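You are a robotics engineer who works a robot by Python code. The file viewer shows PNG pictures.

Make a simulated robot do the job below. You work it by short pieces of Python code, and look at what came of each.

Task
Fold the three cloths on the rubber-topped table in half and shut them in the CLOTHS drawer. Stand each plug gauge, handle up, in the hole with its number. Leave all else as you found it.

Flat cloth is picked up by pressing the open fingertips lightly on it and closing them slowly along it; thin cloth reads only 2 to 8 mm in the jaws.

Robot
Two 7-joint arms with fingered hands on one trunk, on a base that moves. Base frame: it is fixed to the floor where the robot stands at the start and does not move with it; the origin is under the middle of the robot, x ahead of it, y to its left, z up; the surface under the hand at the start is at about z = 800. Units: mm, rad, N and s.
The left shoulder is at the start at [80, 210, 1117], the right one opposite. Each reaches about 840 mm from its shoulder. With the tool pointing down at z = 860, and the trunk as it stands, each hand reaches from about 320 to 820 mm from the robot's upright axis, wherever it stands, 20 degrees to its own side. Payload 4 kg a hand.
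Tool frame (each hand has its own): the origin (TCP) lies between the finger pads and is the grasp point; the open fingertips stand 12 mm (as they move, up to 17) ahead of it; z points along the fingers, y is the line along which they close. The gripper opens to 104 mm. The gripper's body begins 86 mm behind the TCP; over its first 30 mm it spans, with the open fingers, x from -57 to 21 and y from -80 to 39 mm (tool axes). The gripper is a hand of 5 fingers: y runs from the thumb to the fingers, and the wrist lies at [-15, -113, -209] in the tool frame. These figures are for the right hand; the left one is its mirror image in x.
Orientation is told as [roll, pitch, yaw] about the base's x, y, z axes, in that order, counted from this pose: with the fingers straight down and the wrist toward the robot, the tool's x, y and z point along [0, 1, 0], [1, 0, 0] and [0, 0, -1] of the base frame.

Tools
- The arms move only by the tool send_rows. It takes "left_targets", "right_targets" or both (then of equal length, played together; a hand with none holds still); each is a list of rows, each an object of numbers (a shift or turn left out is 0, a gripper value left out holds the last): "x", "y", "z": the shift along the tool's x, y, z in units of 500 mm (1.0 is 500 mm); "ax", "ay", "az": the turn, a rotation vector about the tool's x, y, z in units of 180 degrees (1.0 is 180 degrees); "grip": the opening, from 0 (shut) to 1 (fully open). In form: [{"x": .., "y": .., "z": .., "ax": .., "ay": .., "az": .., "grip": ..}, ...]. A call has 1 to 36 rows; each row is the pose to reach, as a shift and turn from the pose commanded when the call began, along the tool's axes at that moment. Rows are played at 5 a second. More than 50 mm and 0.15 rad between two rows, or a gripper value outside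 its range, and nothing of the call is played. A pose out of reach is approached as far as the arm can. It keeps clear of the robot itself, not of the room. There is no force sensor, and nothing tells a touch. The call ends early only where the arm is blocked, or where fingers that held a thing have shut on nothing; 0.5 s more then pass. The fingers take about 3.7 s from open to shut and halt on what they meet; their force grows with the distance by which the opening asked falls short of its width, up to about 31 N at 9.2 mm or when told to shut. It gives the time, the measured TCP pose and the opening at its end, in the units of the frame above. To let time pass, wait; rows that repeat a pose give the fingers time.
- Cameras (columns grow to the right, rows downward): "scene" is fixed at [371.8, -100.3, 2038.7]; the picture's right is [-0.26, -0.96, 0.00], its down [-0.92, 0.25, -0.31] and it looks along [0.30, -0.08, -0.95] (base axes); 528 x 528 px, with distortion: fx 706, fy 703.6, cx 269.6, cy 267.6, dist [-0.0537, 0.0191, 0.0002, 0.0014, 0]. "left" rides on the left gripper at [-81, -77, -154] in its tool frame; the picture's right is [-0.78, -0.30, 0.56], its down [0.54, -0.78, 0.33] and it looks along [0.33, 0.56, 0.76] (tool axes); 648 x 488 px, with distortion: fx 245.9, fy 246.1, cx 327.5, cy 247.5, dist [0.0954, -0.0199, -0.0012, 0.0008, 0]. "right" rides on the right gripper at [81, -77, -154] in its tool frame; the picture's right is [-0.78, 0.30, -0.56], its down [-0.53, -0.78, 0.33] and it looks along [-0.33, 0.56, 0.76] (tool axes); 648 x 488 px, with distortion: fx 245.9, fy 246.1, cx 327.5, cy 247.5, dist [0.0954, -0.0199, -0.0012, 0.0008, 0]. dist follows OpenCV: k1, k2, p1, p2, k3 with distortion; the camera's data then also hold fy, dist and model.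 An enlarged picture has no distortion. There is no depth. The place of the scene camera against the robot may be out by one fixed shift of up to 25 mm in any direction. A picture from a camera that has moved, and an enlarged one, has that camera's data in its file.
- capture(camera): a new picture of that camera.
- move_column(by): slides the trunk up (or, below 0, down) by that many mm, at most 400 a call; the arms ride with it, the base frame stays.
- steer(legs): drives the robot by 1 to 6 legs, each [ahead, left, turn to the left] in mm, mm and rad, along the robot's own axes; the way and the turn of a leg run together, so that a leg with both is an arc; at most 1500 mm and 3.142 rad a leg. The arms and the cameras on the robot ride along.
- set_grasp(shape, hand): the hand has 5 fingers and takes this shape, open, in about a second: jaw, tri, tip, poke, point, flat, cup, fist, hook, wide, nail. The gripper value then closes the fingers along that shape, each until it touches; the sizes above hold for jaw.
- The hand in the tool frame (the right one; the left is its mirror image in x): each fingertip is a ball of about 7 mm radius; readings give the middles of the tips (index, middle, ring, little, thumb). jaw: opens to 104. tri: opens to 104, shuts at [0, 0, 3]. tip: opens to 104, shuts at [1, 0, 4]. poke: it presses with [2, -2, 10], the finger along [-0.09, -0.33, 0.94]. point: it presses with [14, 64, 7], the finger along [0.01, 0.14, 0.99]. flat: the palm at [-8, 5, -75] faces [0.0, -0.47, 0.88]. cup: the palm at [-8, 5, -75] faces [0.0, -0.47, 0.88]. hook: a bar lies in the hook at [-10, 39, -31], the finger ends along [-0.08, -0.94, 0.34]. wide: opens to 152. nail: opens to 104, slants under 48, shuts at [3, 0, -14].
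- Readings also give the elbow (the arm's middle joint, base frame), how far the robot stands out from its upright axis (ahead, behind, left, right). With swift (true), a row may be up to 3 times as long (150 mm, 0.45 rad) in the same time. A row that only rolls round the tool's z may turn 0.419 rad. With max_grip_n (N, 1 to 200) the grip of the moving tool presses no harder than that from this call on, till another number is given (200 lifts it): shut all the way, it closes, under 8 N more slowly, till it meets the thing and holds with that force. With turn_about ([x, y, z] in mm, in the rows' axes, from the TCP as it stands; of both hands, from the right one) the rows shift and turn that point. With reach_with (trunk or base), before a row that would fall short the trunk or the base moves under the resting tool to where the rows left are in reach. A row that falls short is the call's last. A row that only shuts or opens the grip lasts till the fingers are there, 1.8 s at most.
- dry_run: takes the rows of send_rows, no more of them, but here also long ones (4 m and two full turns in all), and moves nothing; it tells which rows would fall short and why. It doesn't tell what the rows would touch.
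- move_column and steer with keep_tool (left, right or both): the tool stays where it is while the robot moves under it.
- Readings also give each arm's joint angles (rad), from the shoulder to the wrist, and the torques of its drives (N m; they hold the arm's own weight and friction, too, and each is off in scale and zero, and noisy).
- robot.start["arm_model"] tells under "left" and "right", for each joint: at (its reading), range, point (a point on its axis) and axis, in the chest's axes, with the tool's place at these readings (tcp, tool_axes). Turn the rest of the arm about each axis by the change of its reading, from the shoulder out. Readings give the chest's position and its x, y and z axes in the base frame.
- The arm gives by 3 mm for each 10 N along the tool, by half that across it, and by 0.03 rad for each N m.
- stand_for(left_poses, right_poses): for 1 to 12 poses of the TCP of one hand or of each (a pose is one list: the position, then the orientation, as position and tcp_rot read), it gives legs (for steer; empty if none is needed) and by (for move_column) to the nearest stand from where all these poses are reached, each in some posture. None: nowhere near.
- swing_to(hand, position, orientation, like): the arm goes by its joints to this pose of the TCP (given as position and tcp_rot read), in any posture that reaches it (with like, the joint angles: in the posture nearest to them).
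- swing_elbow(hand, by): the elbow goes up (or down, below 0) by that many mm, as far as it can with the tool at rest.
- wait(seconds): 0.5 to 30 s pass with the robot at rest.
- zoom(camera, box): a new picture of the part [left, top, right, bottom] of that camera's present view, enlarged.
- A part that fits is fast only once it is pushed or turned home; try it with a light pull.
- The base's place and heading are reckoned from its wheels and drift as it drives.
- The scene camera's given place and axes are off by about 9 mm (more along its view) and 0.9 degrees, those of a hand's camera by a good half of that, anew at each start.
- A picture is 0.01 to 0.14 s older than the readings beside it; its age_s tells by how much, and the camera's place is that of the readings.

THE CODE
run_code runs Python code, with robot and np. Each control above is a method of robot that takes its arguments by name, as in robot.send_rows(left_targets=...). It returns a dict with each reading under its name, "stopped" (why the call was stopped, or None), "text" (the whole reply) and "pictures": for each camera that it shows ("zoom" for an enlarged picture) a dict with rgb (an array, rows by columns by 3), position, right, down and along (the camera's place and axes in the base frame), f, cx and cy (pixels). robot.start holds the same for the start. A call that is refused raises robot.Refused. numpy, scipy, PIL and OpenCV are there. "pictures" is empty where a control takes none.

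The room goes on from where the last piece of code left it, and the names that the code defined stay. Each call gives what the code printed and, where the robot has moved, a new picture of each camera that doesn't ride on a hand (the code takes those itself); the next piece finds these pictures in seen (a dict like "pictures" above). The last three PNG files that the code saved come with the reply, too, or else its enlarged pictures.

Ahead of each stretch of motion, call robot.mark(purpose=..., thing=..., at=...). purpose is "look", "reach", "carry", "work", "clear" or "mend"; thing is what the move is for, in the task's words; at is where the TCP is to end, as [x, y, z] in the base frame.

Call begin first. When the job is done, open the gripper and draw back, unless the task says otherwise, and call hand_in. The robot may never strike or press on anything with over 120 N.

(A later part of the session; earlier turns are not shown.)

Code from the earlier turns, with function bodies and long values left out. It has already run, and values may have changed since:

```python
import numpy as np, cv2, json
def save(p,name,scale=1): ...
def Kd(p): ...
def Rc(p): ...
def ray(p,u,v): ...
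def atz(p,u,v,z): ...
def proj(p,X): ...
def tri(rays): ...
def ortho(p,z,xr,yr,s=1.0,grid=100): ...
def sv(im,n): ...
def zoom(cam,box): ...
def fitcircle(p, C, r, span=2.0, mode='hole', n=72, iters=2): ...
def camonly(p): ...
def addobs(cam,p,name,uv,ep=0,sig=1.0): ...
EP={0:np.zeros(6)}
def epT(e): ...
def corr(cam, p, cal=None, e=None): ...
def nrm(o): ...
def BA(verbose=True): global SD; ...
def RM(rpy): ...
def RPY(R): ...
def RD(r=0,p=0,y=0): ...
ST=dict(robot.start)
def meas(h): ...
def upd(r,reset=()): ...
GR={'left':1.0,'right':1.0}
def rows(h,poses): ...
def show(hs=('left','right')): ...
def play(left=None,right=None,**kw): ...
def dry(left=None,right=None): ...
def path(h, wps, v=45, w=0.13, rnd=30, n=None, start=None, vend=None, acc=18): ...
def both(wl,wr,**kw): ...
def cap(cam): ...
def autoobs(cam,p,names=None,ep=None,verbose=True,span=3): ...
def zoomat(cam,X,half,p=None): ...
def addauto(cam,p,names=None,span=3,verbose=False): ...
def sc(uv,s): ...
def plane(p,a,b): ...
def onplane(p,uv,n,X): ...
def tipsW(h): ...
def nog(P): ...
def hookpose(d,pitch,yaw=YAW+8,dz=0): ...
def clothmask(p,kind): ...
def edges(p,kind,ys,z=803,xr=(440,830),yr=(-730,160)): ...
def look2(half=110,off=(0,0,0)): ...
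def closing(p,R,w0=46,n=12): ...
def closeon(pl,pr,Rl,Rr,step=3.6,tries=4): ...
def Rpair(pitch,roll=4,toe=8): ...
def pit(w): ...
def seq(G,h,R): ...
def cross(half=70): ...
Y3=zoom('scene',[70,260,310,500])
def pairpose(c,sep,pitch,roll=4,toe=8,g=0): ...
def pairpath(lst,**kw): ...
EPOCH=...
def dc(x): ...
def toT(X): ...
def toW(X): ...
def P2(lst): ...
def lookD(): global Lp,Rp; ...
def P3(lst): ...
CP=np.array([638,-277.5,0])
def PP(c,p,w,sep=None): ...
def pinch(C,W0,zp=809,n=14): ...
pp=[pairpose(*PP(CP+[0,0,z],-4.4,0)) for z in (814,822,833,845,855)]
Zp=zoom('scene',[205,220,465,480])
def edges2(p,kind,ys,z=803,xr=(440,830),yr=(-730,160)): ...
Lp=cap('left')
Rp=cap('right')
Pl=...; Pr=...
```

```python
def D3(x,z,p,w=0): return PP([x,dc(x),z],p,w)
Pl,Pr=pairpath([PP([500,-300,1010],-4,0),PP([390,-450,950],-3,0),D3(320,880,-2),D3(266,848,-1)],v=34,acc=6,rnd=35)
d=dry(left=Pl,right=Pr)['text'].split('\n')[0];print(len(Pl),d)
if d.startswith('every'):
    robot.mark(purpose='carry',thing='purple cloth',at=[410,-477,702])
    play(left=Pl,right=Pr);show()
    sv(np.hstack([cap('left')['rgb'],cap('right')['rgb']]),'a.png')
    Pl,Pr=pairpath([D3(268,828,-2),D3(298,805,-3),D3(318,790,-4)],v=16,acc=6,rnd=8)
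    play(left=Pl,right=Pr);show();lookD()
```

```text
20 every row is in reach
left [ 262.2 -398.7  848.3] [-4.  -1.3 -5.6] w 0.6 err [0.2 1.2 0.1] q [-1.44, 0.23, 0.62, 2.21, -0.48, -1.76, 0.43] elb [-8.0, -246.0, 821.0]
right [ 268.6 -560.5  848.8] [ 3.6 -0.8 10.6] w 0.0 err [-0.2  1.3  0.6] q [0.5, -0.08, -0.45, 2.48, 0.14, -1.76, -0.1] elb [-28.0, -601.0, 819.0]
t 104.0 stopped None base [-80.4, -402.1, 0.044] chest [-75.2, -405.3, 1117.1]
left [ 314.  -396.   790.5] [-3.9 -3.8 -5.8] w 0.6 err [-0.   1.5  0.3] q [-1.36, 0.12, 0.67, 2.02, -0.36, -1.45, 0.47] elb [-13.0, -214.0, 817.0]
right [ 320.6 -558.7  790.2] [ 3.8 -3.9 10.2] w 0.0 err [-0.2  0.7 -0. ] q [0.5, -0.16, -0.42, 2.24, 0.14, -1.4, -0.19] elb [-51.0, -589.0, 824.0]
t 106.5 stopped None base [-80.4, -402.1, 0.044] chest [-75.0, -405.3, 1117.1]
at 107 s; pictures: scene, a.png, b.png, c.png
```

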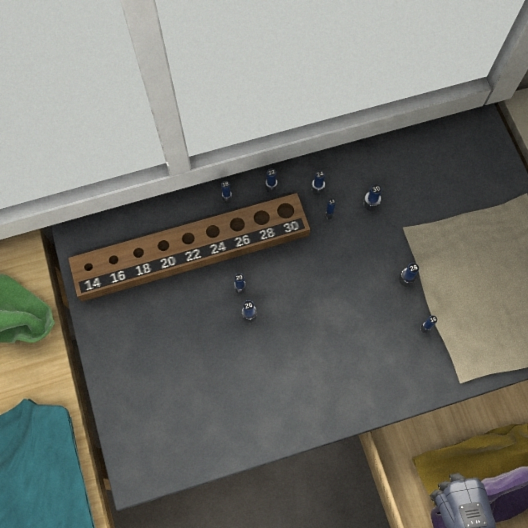

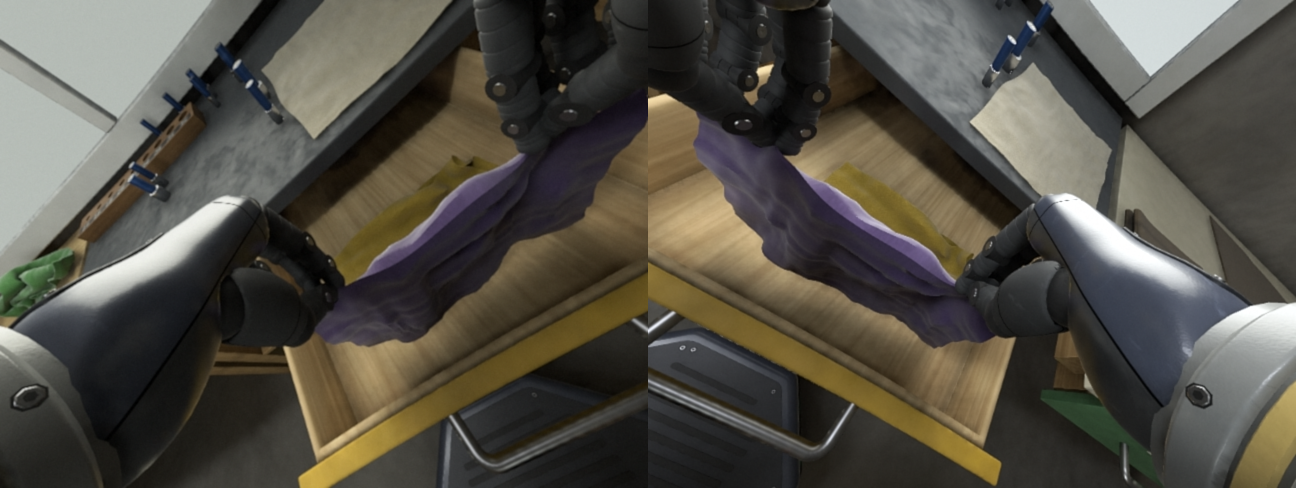

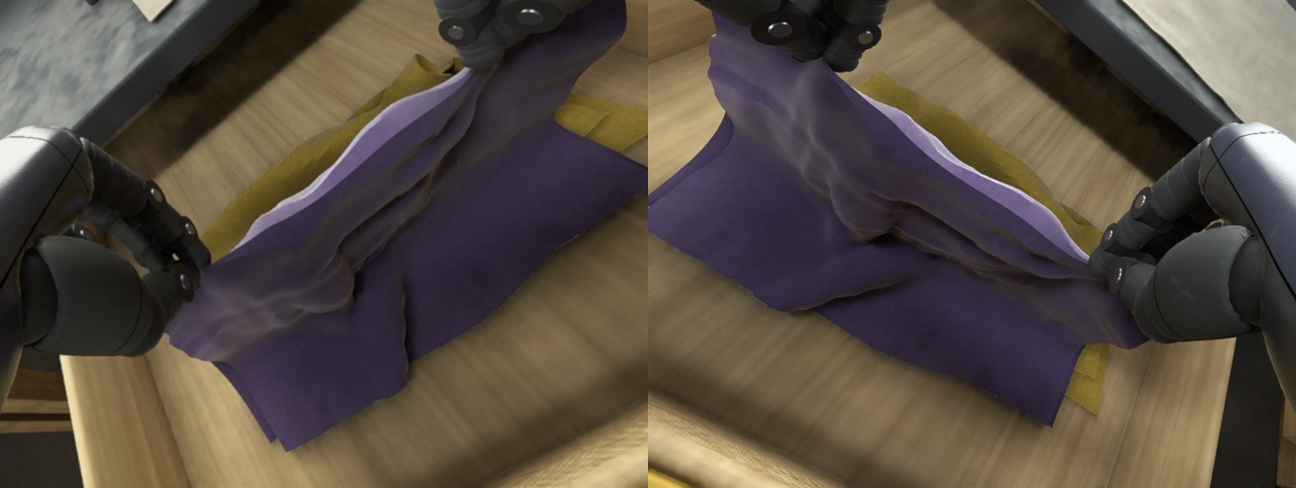

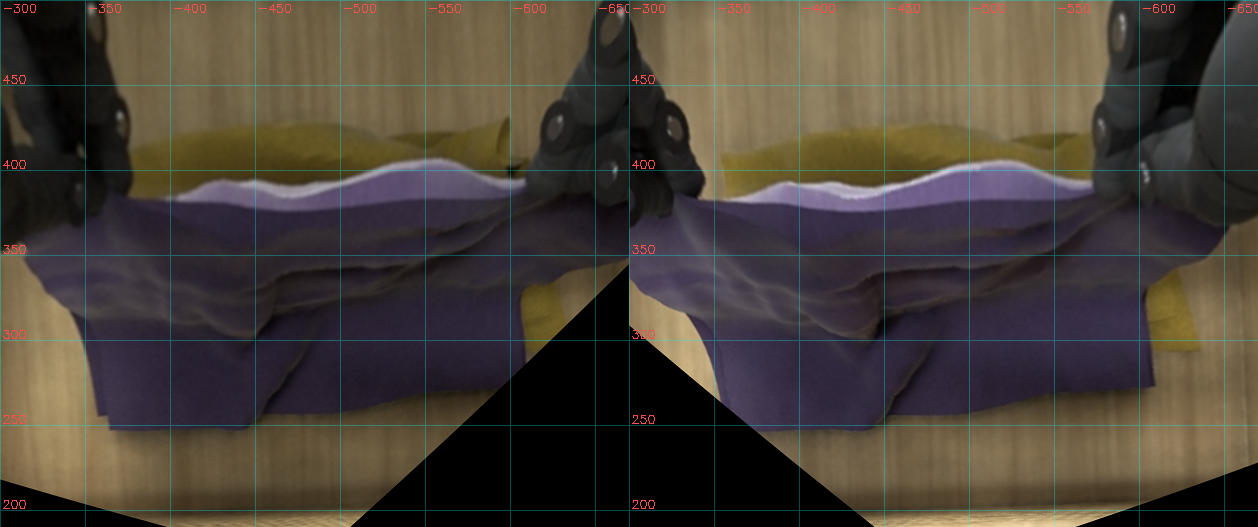

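```python
Pl,Pr=pairpath([D3(392,722,-10),D3(414,703,-14)],v=18,acc=6,rnd=8)
play(left=Pl,right=Pr);show();lookD()
sv(np.hstack([Lp['rgb'],Rp['rgb']]),'a.png')
```

```text
left [ 410.5 -391.9  703.3] [ -4.1 -13.8  -5.4] w 0.6 err [0.5 1.2 0. ] q [-1.23, 0.12, 0.71, 1.62, -0.38, -0.86, 0.48] elb [-11.0, -215.0, 817.0]
right [ 416.8 -553.9  703.7] [  3.8 -13.8  10.4] w 0.0 err [0.  1.  0.4] q [0.49, -0.09, -0.41, 1.78, 0.26, -0.85, -0.3] elb [-31.0, -599.0, 820.0]
t 109.0 stopped None base [-80.4, -402.1, 0.044] chest [-74.7, -405.3, 1117.1]
at 109 s; pictures: scene, b.png, c.png, a.png
```

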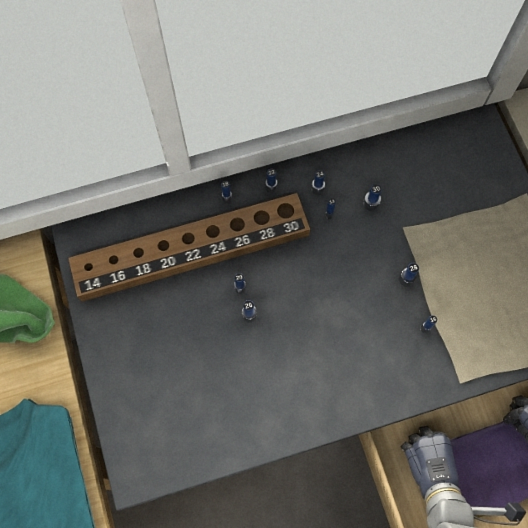

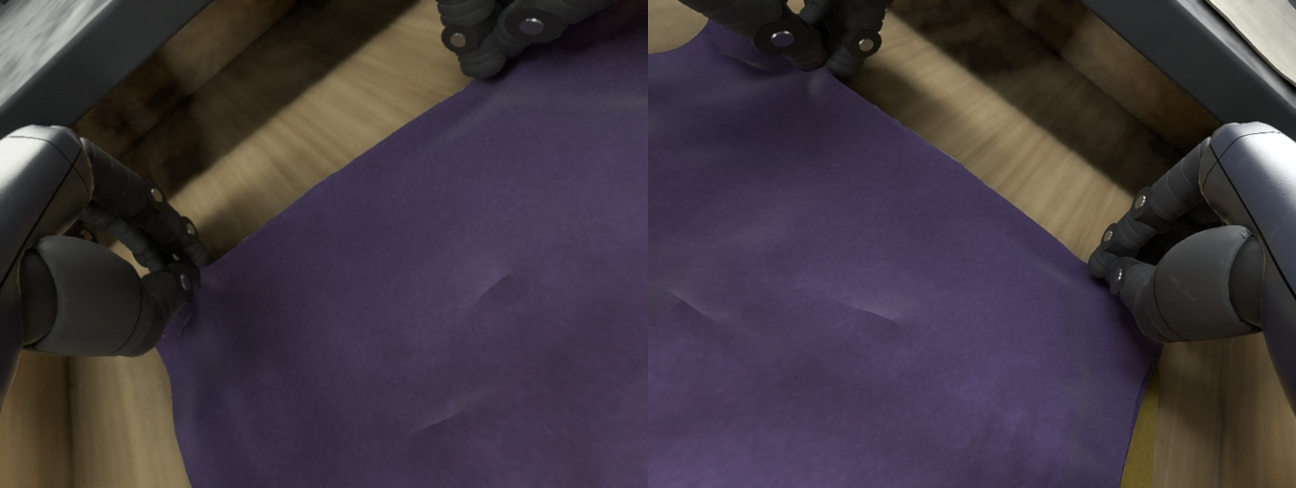

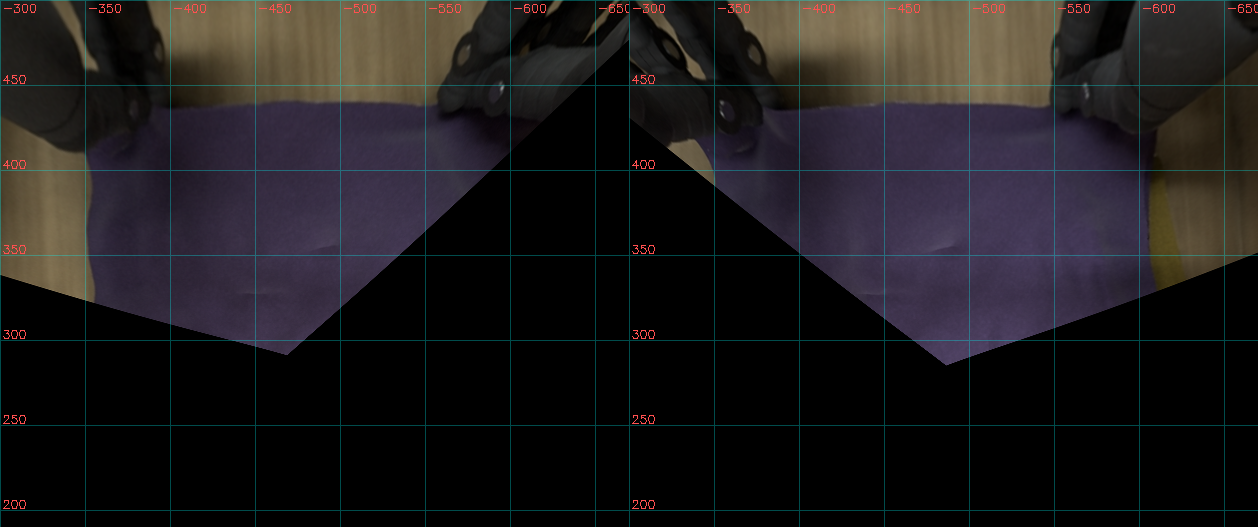

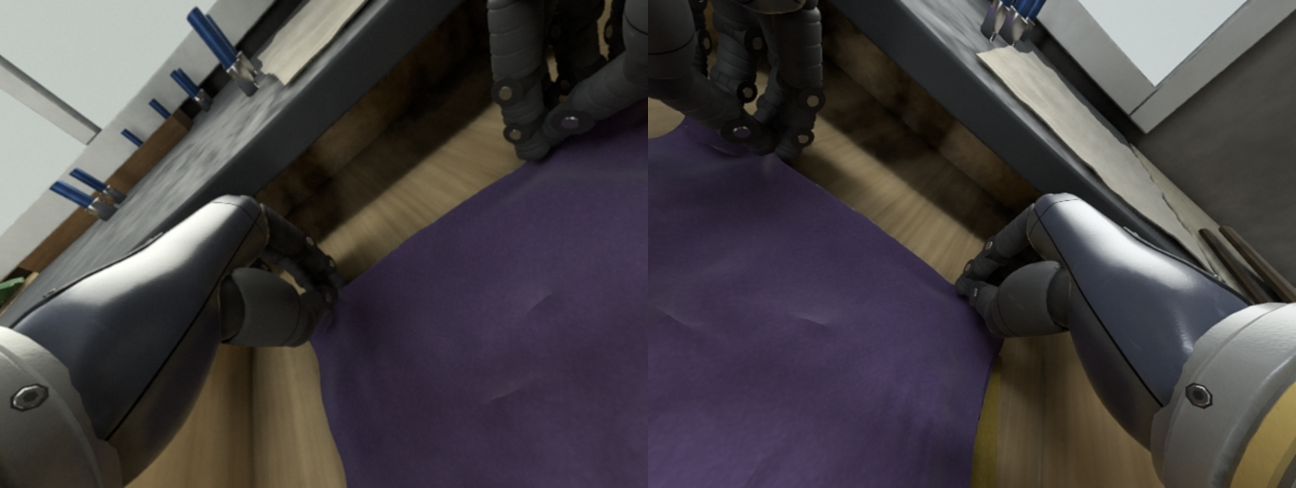

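```python
robot.mark(purpose='clear',thing='purple cloth',at=[345,-480,905])
seq=[D3(414,703,-14,8),D3(417,704,-14,14),D3(420,705,-14,20),D3(422,707,-14,26),D3(423,712,-14,30)]
pp=[pairpose(*a) for a in seq];play(left=[a[0] for a in pp],right=[a[1] for a in pp])
Pl,Pr=pairpath([D3(415,740,-14,34),D3(370,800,-8,45),D3(345,905,-1,60)],v=35,acc=10,rnd=12)
play(left=Pl,right=Pr);show()
def lookF(z=682):
    global Lp,Rp
    Lp=cap('left');Rp=cap('right');C=[345,-480,z]
    c=zoomat('left',C,150,Lp);a=zoomat('right',C,150,Rp);sv(np.hstack([c['rgb'],a['rgb']]),'b.png')
    sv(np.hstack([ortho(corr('left',c,e=EP[EPOCH]),z,(220,480),(-670,-320),1.9,50),ortho(corr('right',a,e=EP[EPOCH]),z,(220,480),(-670,-320),1.9,50)]),'c.png')
lookF()
```

```text
left [ 341.  -394.6  904.9] [-3.9 -1.3 -5.5] w 59.4 err [ 0.   1.6 -0.4] q [-1.2, 0.63, 0.65, 2.03, -0.56, -1.8, 0.06] elb [50.0, -347.0, 866.0]
right [ 348.4 -557.1  904.9] [ 3.8 -1.  10.3] w 59.4 err [ 0.6  1.  -0.4] q [0.42, 0.46, -0.44, 2.25, 0.32, -1.97, 0.17] elb [119.0, -662.0, 840.0]
t 114.0 stopped None base [-80.4, -402.1, 0.044] chest [-74.3, -405.8, 1116.5]
at 114 s; pictures: scene, b.png, c.png
```

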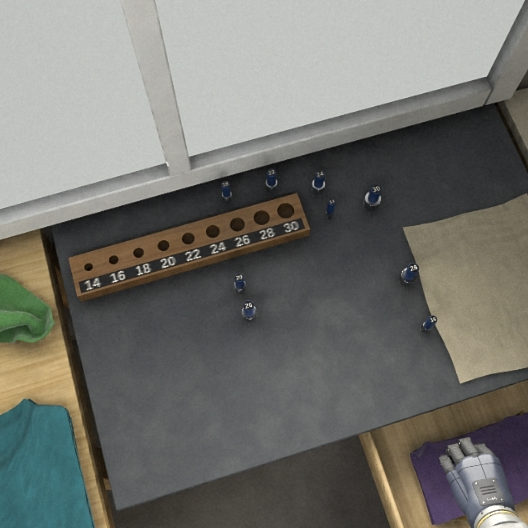

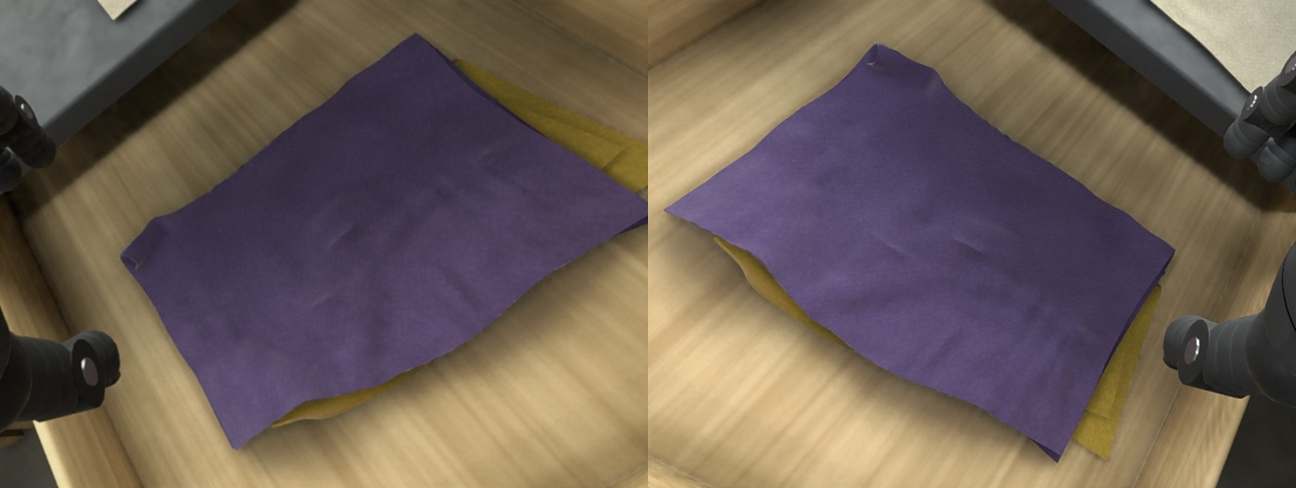

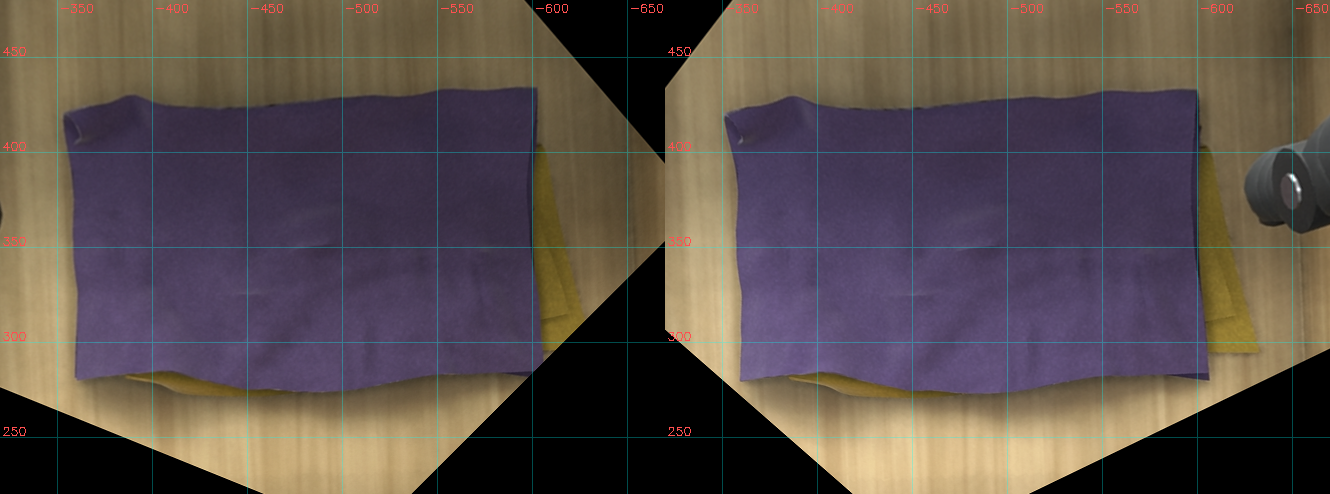

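```python
robot.mark(purpose='reach',thing='beige cloth',at=[650,-578,809])
r=upd(robot.steer(legs=[[-4,-122,0]]),('left','right'));show()
EPOCH=3;EP[3]=EP[2].copy()
Lp=cap('left');Rp=cap('right');sv(np.hstack([Lp['rgb'],Rp['rgb']]),'a.png')
```

```text
left [ 342.6 -516.6  904.6] [-4.  -1.2 -5.6] w 59.4 err [0. 0. 0.] q [-1.2, 0.64, 0.65, 2.03, -0.56, -1.8, 0.06] elb [52.0, -469.0, 866.0]
right [ 349.4 -678.7  904.9] [ 3.9 -1.1 10.4] w 59.4 err [0. 0. 0.] q [0.42, 0.46, -0.44, 2.25, 0.32, -1.97, 0.17] elb [121.0, -783.0, 840.0]
t 115.7 stopped None base [-77.3, -527.0, 0.049] chest [-73.0, -528.0, 1116.5]
at 116 s; pictures: scene, a.png
```

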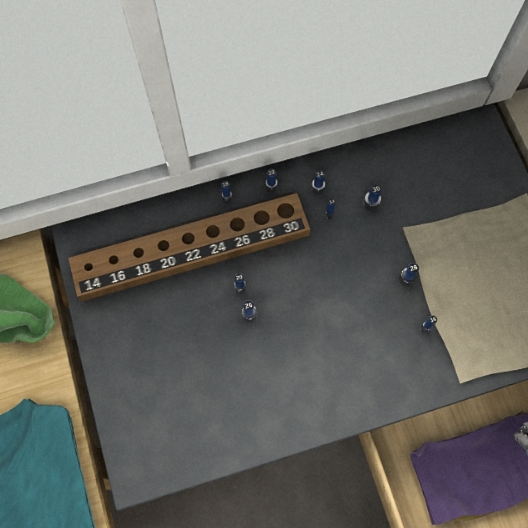

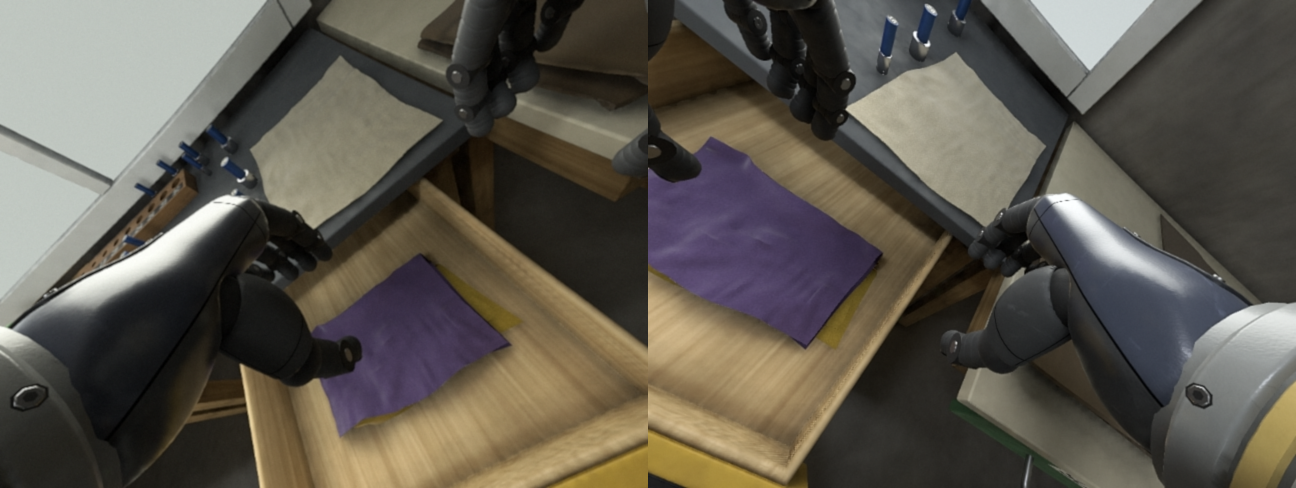

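```python
zr=zoom('right',[215,0,340,94]);print(addauto('right',zr,['g28','g16'],span=5,verbose=True))
zl=zoom('left',[125,110,270,220]);print(addauto('left',zl,['g28','g30','g24','g14','g22','h30','h28','h26','h24'],span=5,verbose=True))
BA()
a=zoom('left',[230,40,470,235]);b=zoom('right',[180,40,420,235])
sv(np.hstack([ortho(corr('left',a,e=EP[3]),803,(450,850),(-780,-400),1.6,50),ortho(corr('right',b,e=EP[3]),803,(450,850),(-780,-400),1.6,50)]),'a.png')
print(edges2(corr('scene',seen['scene']),'e',(-465,-497,-540,-580)))
print(edges2(corr('left',a,e=EP[3]),'e',(-497,-540,-580,-620,-660,-690)))
print(edges2(corr('right',b,e=EP[3]),'e',(-497,-540,-580,-620,-660,-690)))
```

```text
right g28 [-0.8 -0.3] 17.51 0.61 True
right g16 [-0.1  0. ] 12.97 0.6 True
['g28', 'g16']
left g28 [-0.3  0.3] 17.56 0.68 True
left g30 [0.6 0.9] 16.8 0.46 False
left g24 [-2.2  0. ] 12.62 0.33 False
left g14 [3.5 1.2] 15.23 0.25 False
left g22 [0.9 1.8] 11.8 0.4 False
left h30 [0.4 0.9] 30.8 0.65 False
left h28 [0.  0.9] 28.72 0.67 False
left h26 [-0.2  0.7] 26.92 0.64 False
['g28']
rms mm 0.39 worst [('left', 'dBL', 1, np.float64(2.3)), ('left', 'pFL', 1, np.float64(1.7)), ('right', 'bNRb', 1, np.float64(1.4)), ('right', 'bNR', 0, np.float64(1.3)), ('right', 'bNRb', 0, np.float64(1.0))]
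scene [-20.2   2.1  25.5] [-0.9, 0.06, 0.46] sd [3.9 5.  1.1]
left [-0.5  0.8  9.2] [0.13, 0.57, -0.44] sd [1.4 1.2 1.1]
right [0.8 0.2 1.7] [-0.06, -0.35, -0.21] sd [1.5 1.1 1. ]
ep 1 [-0.1 -0.6 -0.1] [0.02, 0.01, -0.01]
ep 2 [ 1.9 -3.9 -0.3] [0.01, 0.01, -0.25]
ep 3 [ 1.2 -4.4  0.1] [-0.0, -0.0, -0.21]
{-465: (454.0, 800.0, 627.0), -497: (501.0, 797.0, 649.0), -540: (498.0, 797.0, 647.5), -580: (499.0, 798.0, 648.5)}
{-497: (501.0, 806.0, 653.5), -540: (497.0, 798.0, 647.5), -580: (494.0, 801.0, 647.5), -620: (498.0, 801.0, 649.5), -660: (505.0, 804.0, 654.5), -690: (506.0, 810.0, 658.0)}
{-497: (499.0, 802.0, 650.5), -540: (497.0, 789.0, 643.0), -580: (494.0, 796.0, 645.0), -620: (497.0, 795.0, 646.0), -660: (505.0, 800.0, 652.5), -690: (553.0, 805.0, 679.0)}
at 116 s; pictures: a.png
```

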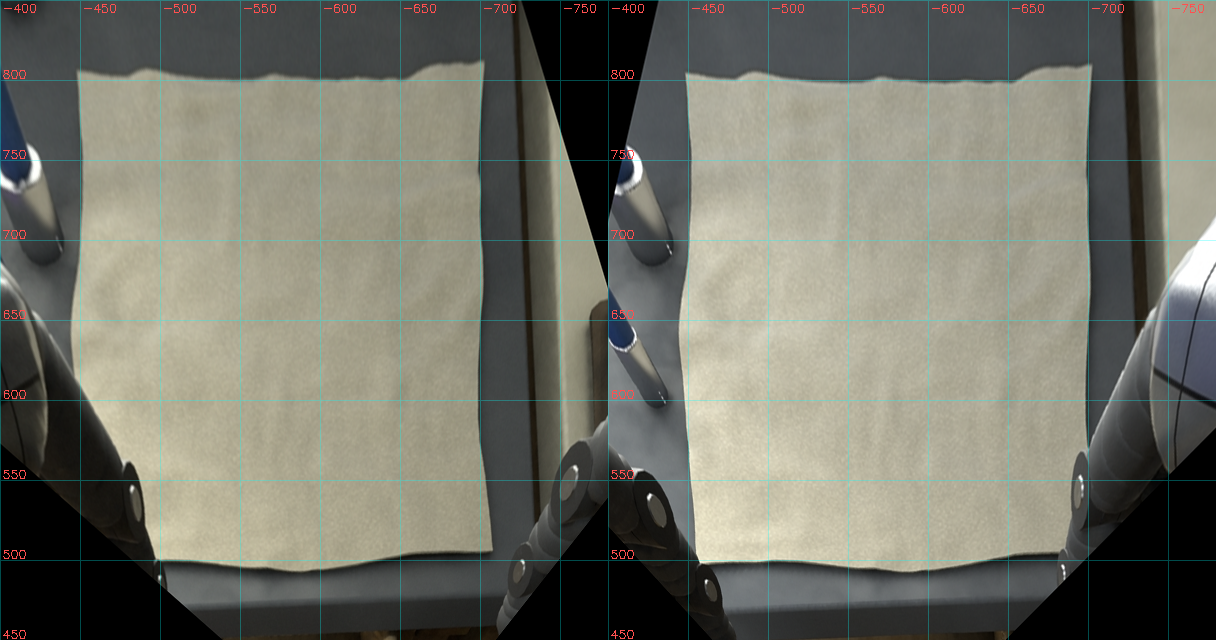

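```python
CE=np.array([649.5,-577,0]);W0=64
Pl,Pr=pairpath([PP([600,-582,905],-1,W0),PP(CE+[-4,0,875],-0.4,W0),PP(CE+[0,0,850],-0.4,W0)],v=42,acc=12,rnd=20,vend=30)
d=dry(left=Pl+[pairpose(*PP(CE+[0,0,808],-1,W0))[0]],right=Pr+[pairpose(*PP(CE+[0,0,808],-1,W0))[1]])['text'];print(d)
if d.startswith('every'):
    play(left=Pl,right=Pr);show()
    robot.mark(purpose='work',thing='beige cloth',at=[650,-577,809])
    pinch(CE,W0)
    pp=[pairpose(*PP(CE+[0,-dy,z],-4.4,0)) for z,dy in ((814,0),(822,1),(833,2),(845,3),(855,4))]
    play(left=[a[0] for a in pp],right=[a[1] for a in pp]);show();print(ST['left_fingertips'],ST['right_fingertips'])
    sv(np.vstack([cross(110),look2(110)]),'a.png');Ze=zoom('scene',[328,190,528,390]);save(Ze,'b.png',1.4)
    Lp=cap('left');Rp=cap('right')
    sv(np.hstack([ortho(corr('left',Lp,e=EP[3]),803,(450,850),(-780,-400),1.6,50),ortho(corr('right',Rp,e=EP[3]),803,(450,850),(-780,-400),1.6,50)]),'c.png')
```

```text
every row is in reach
left fingertips at the last pose, as now bent (base frame): [[682.0, -500.0, 805.0], [684.0, -483.0, 804.0], [686.0, -466.0, 807.0], [689.0, -451.0, 818.0], [609.0, -487.0, 805.0]]
right fingertips at the last pose, as now bent (base frame): [[688.0, -640.0, 805.0], [691.0, -657.0, 804.0], [694.0, -673.0, 806.0], [699.0, -689.0, 818.0], [617.0, -659.0, 805.0]]
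left [ 646.6 -490.4  850.7] [-4.  -0.6 -5.7] w 63.3 err [0.3 1.1 0.8] q [-0.48, 1.2, 0.61, 0.65, -0.49, -1.08, -0.02] elb [238.0, -438.0, 992.1]
right [ 653.3 -652.6  850.6] [ 4.  -0.4 10.5] w 64.4 err [0.2 0.8 0.7] q [0.13, 1.06, -0.36, 0.84, 0.38, -1.21, 0.03] elb [266.0, -762.0, 955.0]
t 118.2 stopped None base [-77.3, -527.1, 0.049] chest [-71.1, -527.2, 1116.8]
left [ 647.  -490.8  812.4] [-4.1 -0.8 -5.6] w 63.3 err [0.7 0.7 3.5] q [-0.47, 1.15, 0.61, 0.59, -0.48, -0.99, 0.0] elb [234.0, -432.0, 979.0]
right [ 653.7 -652.8  812.7] [ 3.9 -0.8 10.5] w 64.4 err [0.6 0.6 3.8] q [0.13, 1.01, -0.36, 0.8, 0.37, -1.11, 0.01] elb [258.0, -760.0, 942.0]
t 119.9 stopped None base [-77.3, -527.1, 0.049] chest [-72.6, -527.1, 1116.8]
[809.5 808.7 811.9 822.3 808.4] [809.9 808.3 810.7 821.7 808.9]
left [ 647.3 -490.5  812.7] [-4.1 -4.6 -5.4] w 0.0 err [1.  1.  4.1] q [-0.51, 1.1, 0.65, 0.69, -0.48, -0.95, -0.04] elb [222.0, -440.0, 965.0]
right [ 653.  -651.5  811. ] [ 3.8 -4.5 10.6] w 9.8 err [-0.1  1.9  2.4] q [0.16, 0.96, -0.4, 0.88, 0.38, -1.06, 0.02] elb [246.0, -767.0, 928.0]
t 123.8 stopped None base [-77.3, -527.1, 0.049] chest [-72.4, -526.9, 1116.6]
[[-6.6, 6.1, 5.1], [10.8, 7.8, 4.2], [27.2, 0.3, -0.1], [43.6, 1.9, -11.6], [0.4, -1.7, 3.6]] [[1.1, 15.4, 4.3], [-12.1, 12.5, 2.9], [-27.0, 9.5, -0.8], [-43.7, 9.7, -12.6], [-0.9, 4.9, -2.7]]
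left [ 646.5 -495.   854.6] [-4.1 -4.2 -5.4] w 0.0 err [ 0.2  0.5 -0.3] q [-0.52, 1.15, 0.63, 0.74, -0.49, -1.05, -0.03] elb [227.0, -447.0, 979.0]
right [ 653.  -656.9  855.1] [ 3.9 -4.2 10.5] w 9.0 err [-0.1  0.5  0.2] q [0.17, 1.02, -0.38, 0.93, 0.39, -1.17, 0.04] elb [257.0, -770.0, 943.0]
t 125.3 stopped None base [-77.3, -527.1, 0.049] chest [-71.1, -527.1, 1116.5]
[[-8.2, 3.4, 3.5], [12.0, 3.5, 3.7], [27.4, 4.0, -0.1], [42.9, 6.5, -11.9], [0.3, -2.1, 1.9]] [[1.1, 15.4, 4.3], [-12.4, 12.0, 1.9], [-27.3, 8.3, -0.4], [-43.7, 9.7, -12.6], [-0.9, 4.9, -2.7]]
at 125 s; pictures: scene, a.png, b.png, c.png
```

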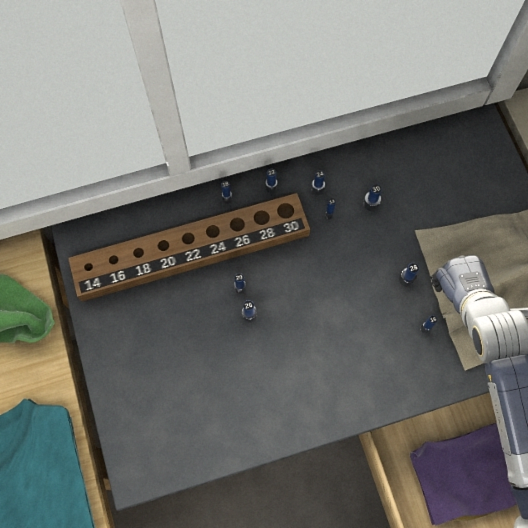

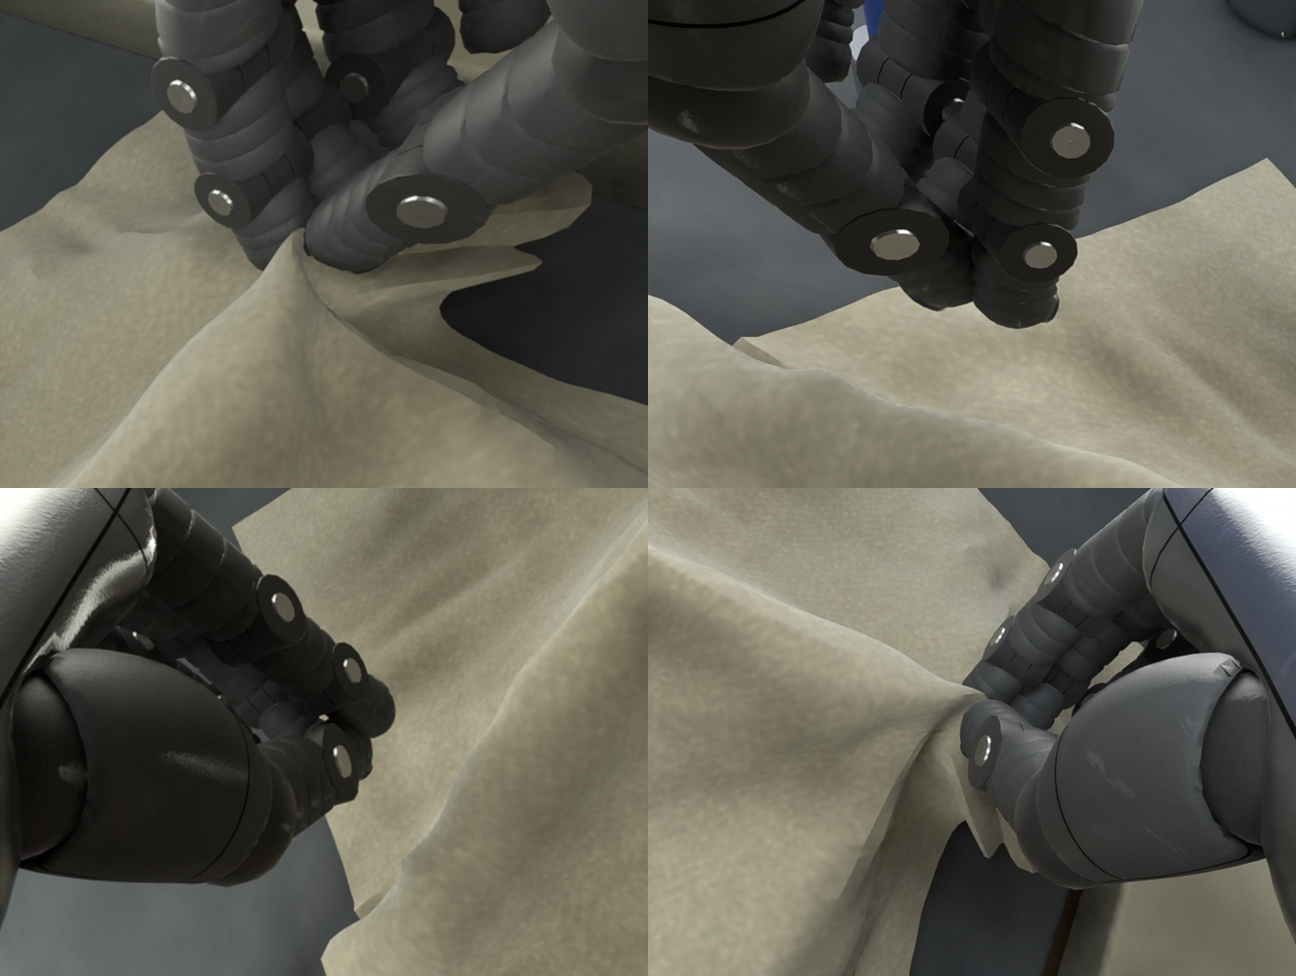

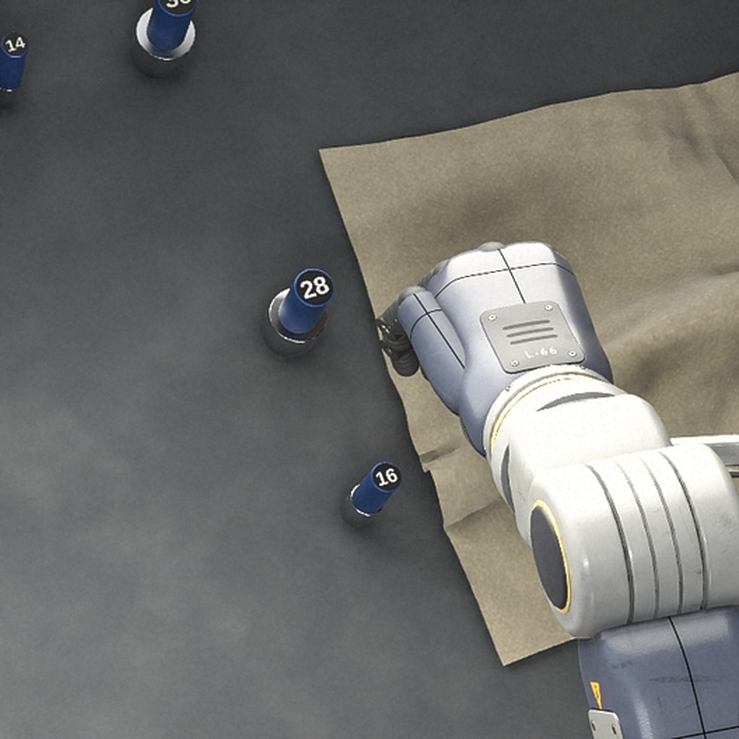

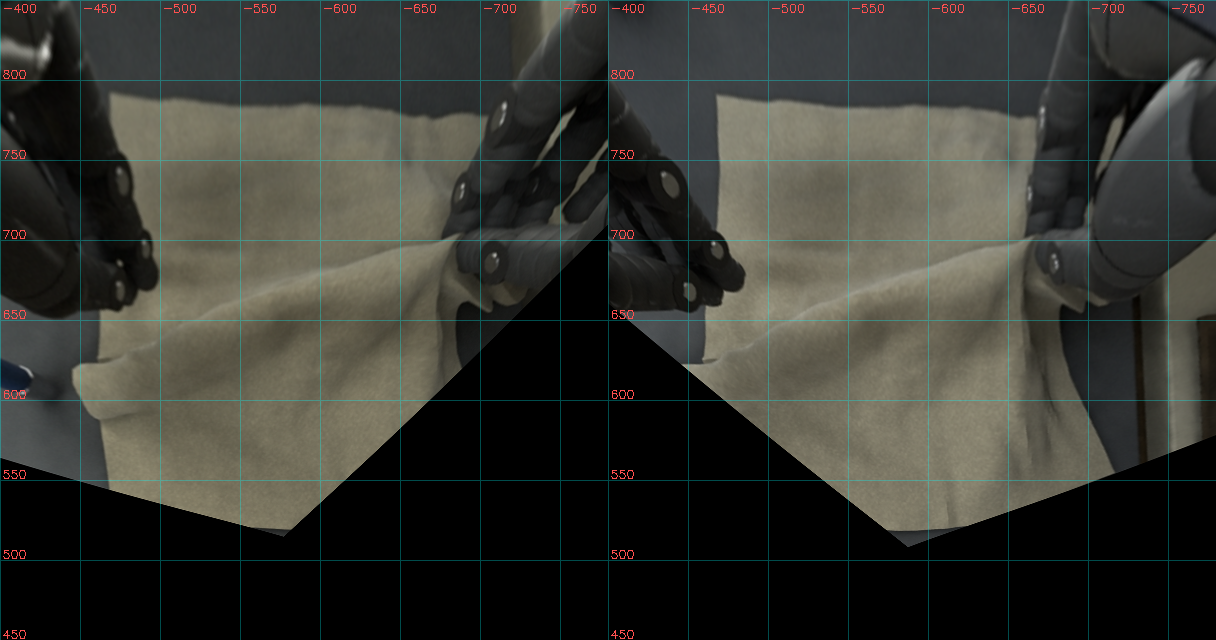

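```python
robot.mark(purpose='mend',thing='beige cloth',at=[647,-499,809])
C2=CE+[0,-4,0];W0=66
def LP(z,p,w,dx=1): 
    a=pairpose(*PP(C2+[dx,0,z],p,w))[0];return a
def RP(z): return pairpose(*PP(C2+[0,0,z],-4.4,0))[1]
GR['left']=0
play(left=[LP(855,-4.4,W0)]);print(ST['left_grip_width'])
if ST['left_grip_width']<W0-12: play(left=[LP(855,-4.4,W0)])
zl=(848,838,827,818,812,809,809);zr_=(851,846,840,835,832,830,830)
play(left=[LP(z,-4.4+4*min(1,(i+1)/4),W0) for i,z in enumerate(zl)],right=[RP(z) for z in zr_]);show();print(tipsW('left'))
ws=np.linspace(W0,0,16)[1:].tolist()+[0,0]
seqL=[LP(809-0.6*min(1,(W0-w)/30)+0.02*i,-0.4-4*(1-w/W0)**2,w) for i,w in enumerate(ws)]
for t in range(3):
    r=play(left=seqL)
    if not r['stopped']: break
    seqL=[a for a in seqL if a[2]*104<max(ST['left_grip_width']-1,0.1)]
show();print(ST['left_fingertips'])
sv(np.vstack([cross(110),look2(110)]),'a.png')
```

```text
64.7
left [ 648.  -494.5  812.7] [-3.9 -0.5 -5.4] w 65.0 err [0.7 1.  3.8] q [-0.47, 1.16, 0.62, 0.57, -0.51, -0.98, 0.01] elb [235.0, -434.0, 983.0]
right [ 652.5 -656.8  830.1] [ 3.8 -4.2 10.5] w 9.0 err [-0.6  0.6  0.2] q [0.17, 0.98, -0.39, 0.91, 0.38, -1.11, 0.02] elb [250.0, -769.0, 934.0]
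t 128.6 stopped None base [-77.3, -527.1, 0.049] chest [-71.8, -527.1, 1116.6]
[[ 687.3 -504.5  808.9]
 [ 689.1 -487.5  809.1]
 [ 691.7 -471.4  811.6]
 [ 693.1 -454.5  822. ]
 [ 606.7 -491.2  810. ]]
left [ 648.3 -494.2  810.5] [-3.8 -4.5 -5.4] w 4.8 err [1.  1.3 1.9] q [-0.51, 1.1, 0.63, 0.68, -0.48, -0.94, -0.01] elb [222.0, -439.0, 965.0]
right [ 652.7 -656.8  830.1] [ 3.8 -4.2 10.5] w 9.0 err [-0.4  0.6  0.2] q [0.17, 0.98, -0.39, 0.91, 0.38, -1.12, 0.02] elb [250.0, -769.0, 934.0]
t 133.9 stopped None base [-77.3, -527.1, 0.049] chest [-71.3, -527.0, 1116.5]
[[-6.6, 7.2, 3.1], [11.0, 9.5, 2.3], [27.1, 6.7, -0.2], [41.3, 6.8, -12.6], [0.3, 5.0, -2.0]]
at 134 s; pictures: scene, a.png
```

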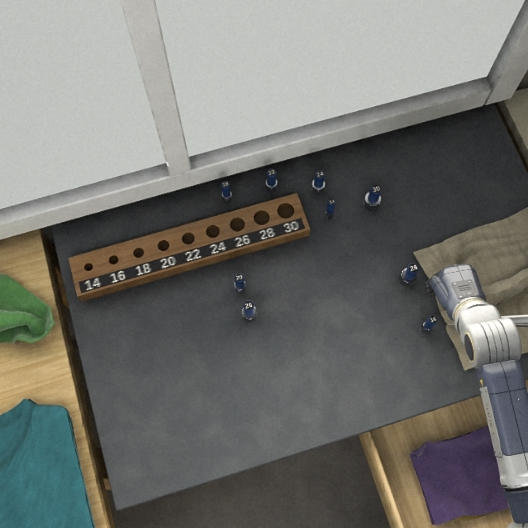

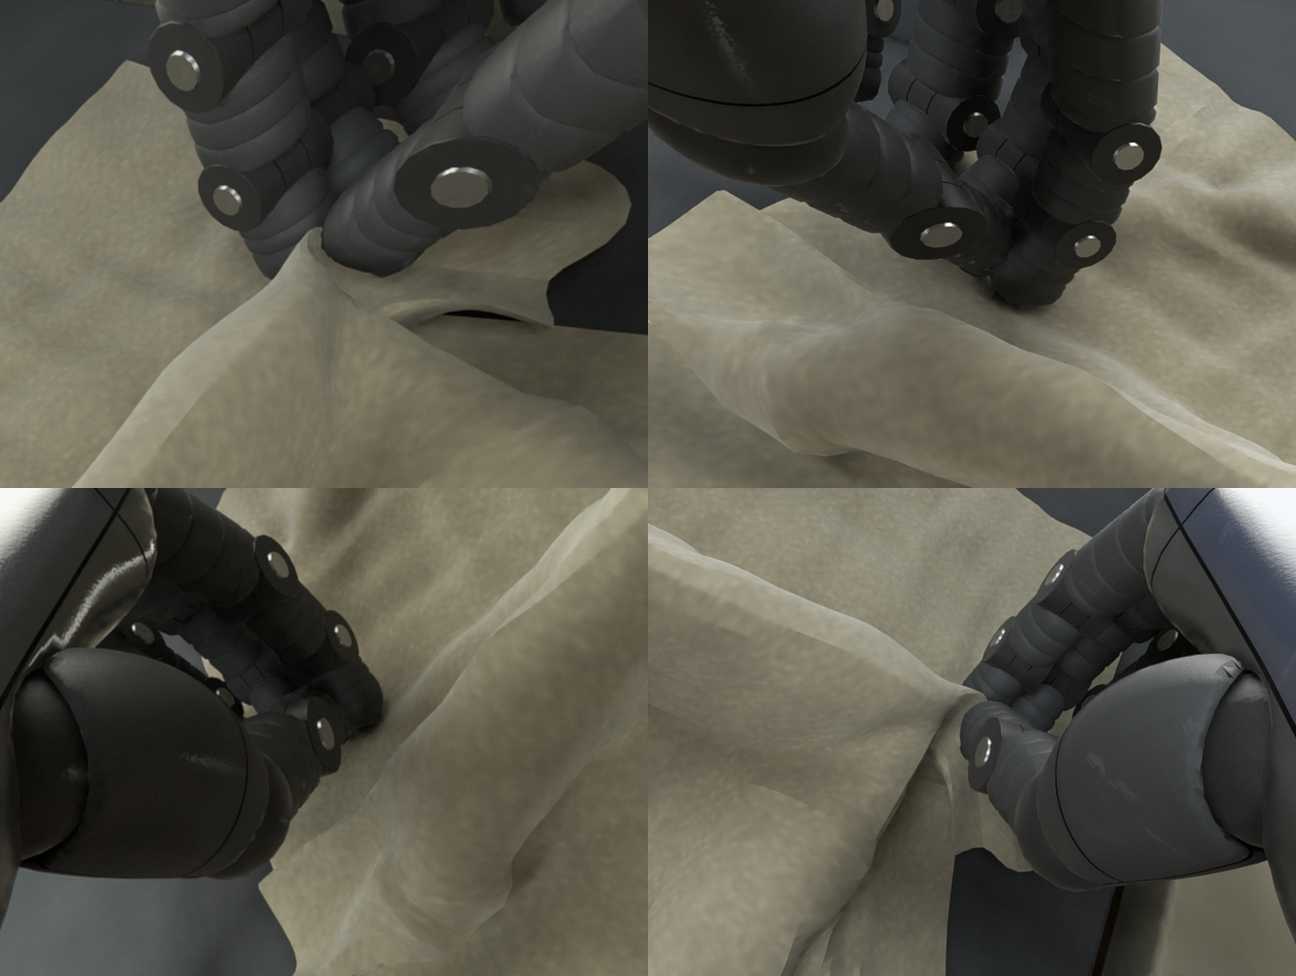

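```python
robot.mark(purpose='mend',thing='beige cloth',at=[695,-506,809])
def LPx(x,y,z,p,w): return (toT([x,y,z]),Rpair(p)[0],w/104)
Pl=path('left',[LPx(695,-507,809,-3,0)],v=10,acc=5)
d=dry(left=Pl)['text'].split('\n')[0];print(d)
```

```text
left hand would fall short: row 7 (row 7: joint 4 at its end (1 is at the shoulder); short by 5.0 mm and 0.0 rad; the last pose is in reach with the trunk moved by -50.0 mm; with reach_with the robot looks for a place from which the rows are in reach)
at 134 s; pictures: scene
```

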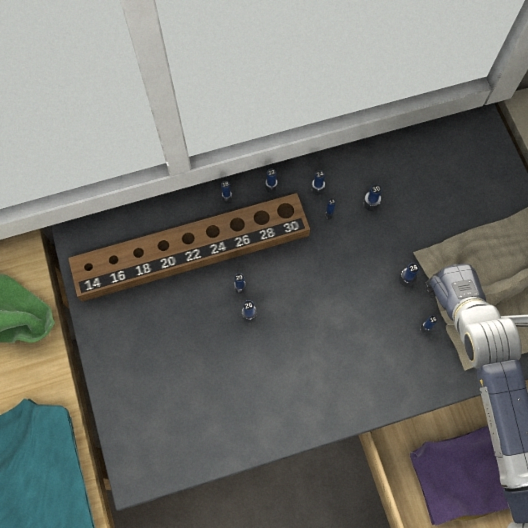

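```python
Pl=path('left',[LPx(690,-505,807.5,-13,0)],v=10,acc=5,w=0.04)
d=dry(left=Pl)['text'].split('\n')[0];print(d)
if d.startswith('every'):
    play(left=Pl);show()
    Pl=path('left',[LPx(688,-505,830,-12,20),LPx(655,-500,852,-3,70)],v=15,acc=8,rnd=8,n=9)
    play(left=Pl,right=[RP(z) for z in np.linspace(832,852,9)]);show()
    Ze=zoom('scene',[328,190,528,390]);save(Ze,'b.png',1.4)
    Lp=cap('left');Rp=cap('right');sv(np.hstack([Lp['rgb'],Rp['rgb']]),'a.png')
    sv(np.hstack([ortho(corr('left',Lp,e=EP[3]),803,(450,850),(-780,-400),1.6,50),ortho(corr('right',Rp,e=EP[3]),803,(450,850),(-780,-400),1.6,50)]),'c.png')
```

```text
every row is in reach
STOPPED stopped in row 6 (left hand): the held thing left the tool; the commanded pose is now the measured one
t: 136.7
left_position: [689.4, -498.6, 811.8]
left_tcp_rot: [-0.072, -0.227, -0.092]
left_grip_width: 0.0
left_shape: jaw
left_fingertips: [[-7.2, 3.2, 4.3], [9.7, 0.2, 2.1], [27.2, 0.2, -0.3], [42.1, 1.7, -12.4], [-0.3, 3.7, 2.4]]
left_joint angles: [-0.452, 1.131, 0.599, 0.517, -0.483, -0.693, 0.023]
left_joint torques: [0.03, 14.99, -1.01, 4.81, 0.27, 0.99, 0.06]
left_elbow: [234.0, -427.0, 974.0]
right_position: [653.4, -656.3, 830.0]
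right_tcp_rot: [0.066, -0.075, 0.183]
right_grip_width: 9.0
right_shape: jaw
right_fingertips: [[1.1, 15.4, 4.3], [-12.4, 12.0, 1.9], [-27.3, 8.3, -0.4], [-
left [ 689.4 -498.6  811.8] [ -4.1 -13.   -5.3] w 0.0 err [0. 0. 0.] q [-0.45, 1.13, 0.6, 0.52, -0.48, -0.69, 0.02] elb [234.0, -427.0, 974.0]
right [ 653.4 -656.3  830. ] [ 3.8 -4.3 10.5] w 9.0 err [0.3 1.1 0.1] q [0.17, 0.98, -0.39, 0.9, 0.38, -1.11, 0.02] elb [251.0, -768.0, 934.0]
t 136.7 stopped stopped in row 6 (left hand): the held thing left the tool; the commanded pose is now the measured one base [-77.2, -527.1, 0.049] chest [-71.7, -526.9, 1116.5]
left [ 655.8 -495.6  851.2] [-3.9 -3.2 -5.5] w 69.7 err [ 0.9 -0.2 -0.7] q [-0.48, 1.19, 0.6, 0.64, -0.49, -1.03, 0.0] elb [237.0, -438.0, 990.0]
right [ 653.9 -656.8  851.3] [ 3.8 -4.2 10.5] w 9.0 err [ 0.8  0.6 -0.6] q [0.17, 1.01, -0.38, 0.93, 0.38, -1.16, 0.03] elb [256.0, -769.0, 942.0]
t 139.0 stopped None base [-77.3, -527.1, 0.049] chest [-71.0, -527.0, 1116.5]
at 139 s; pictures: scene, b.png, a.png, c.png
```

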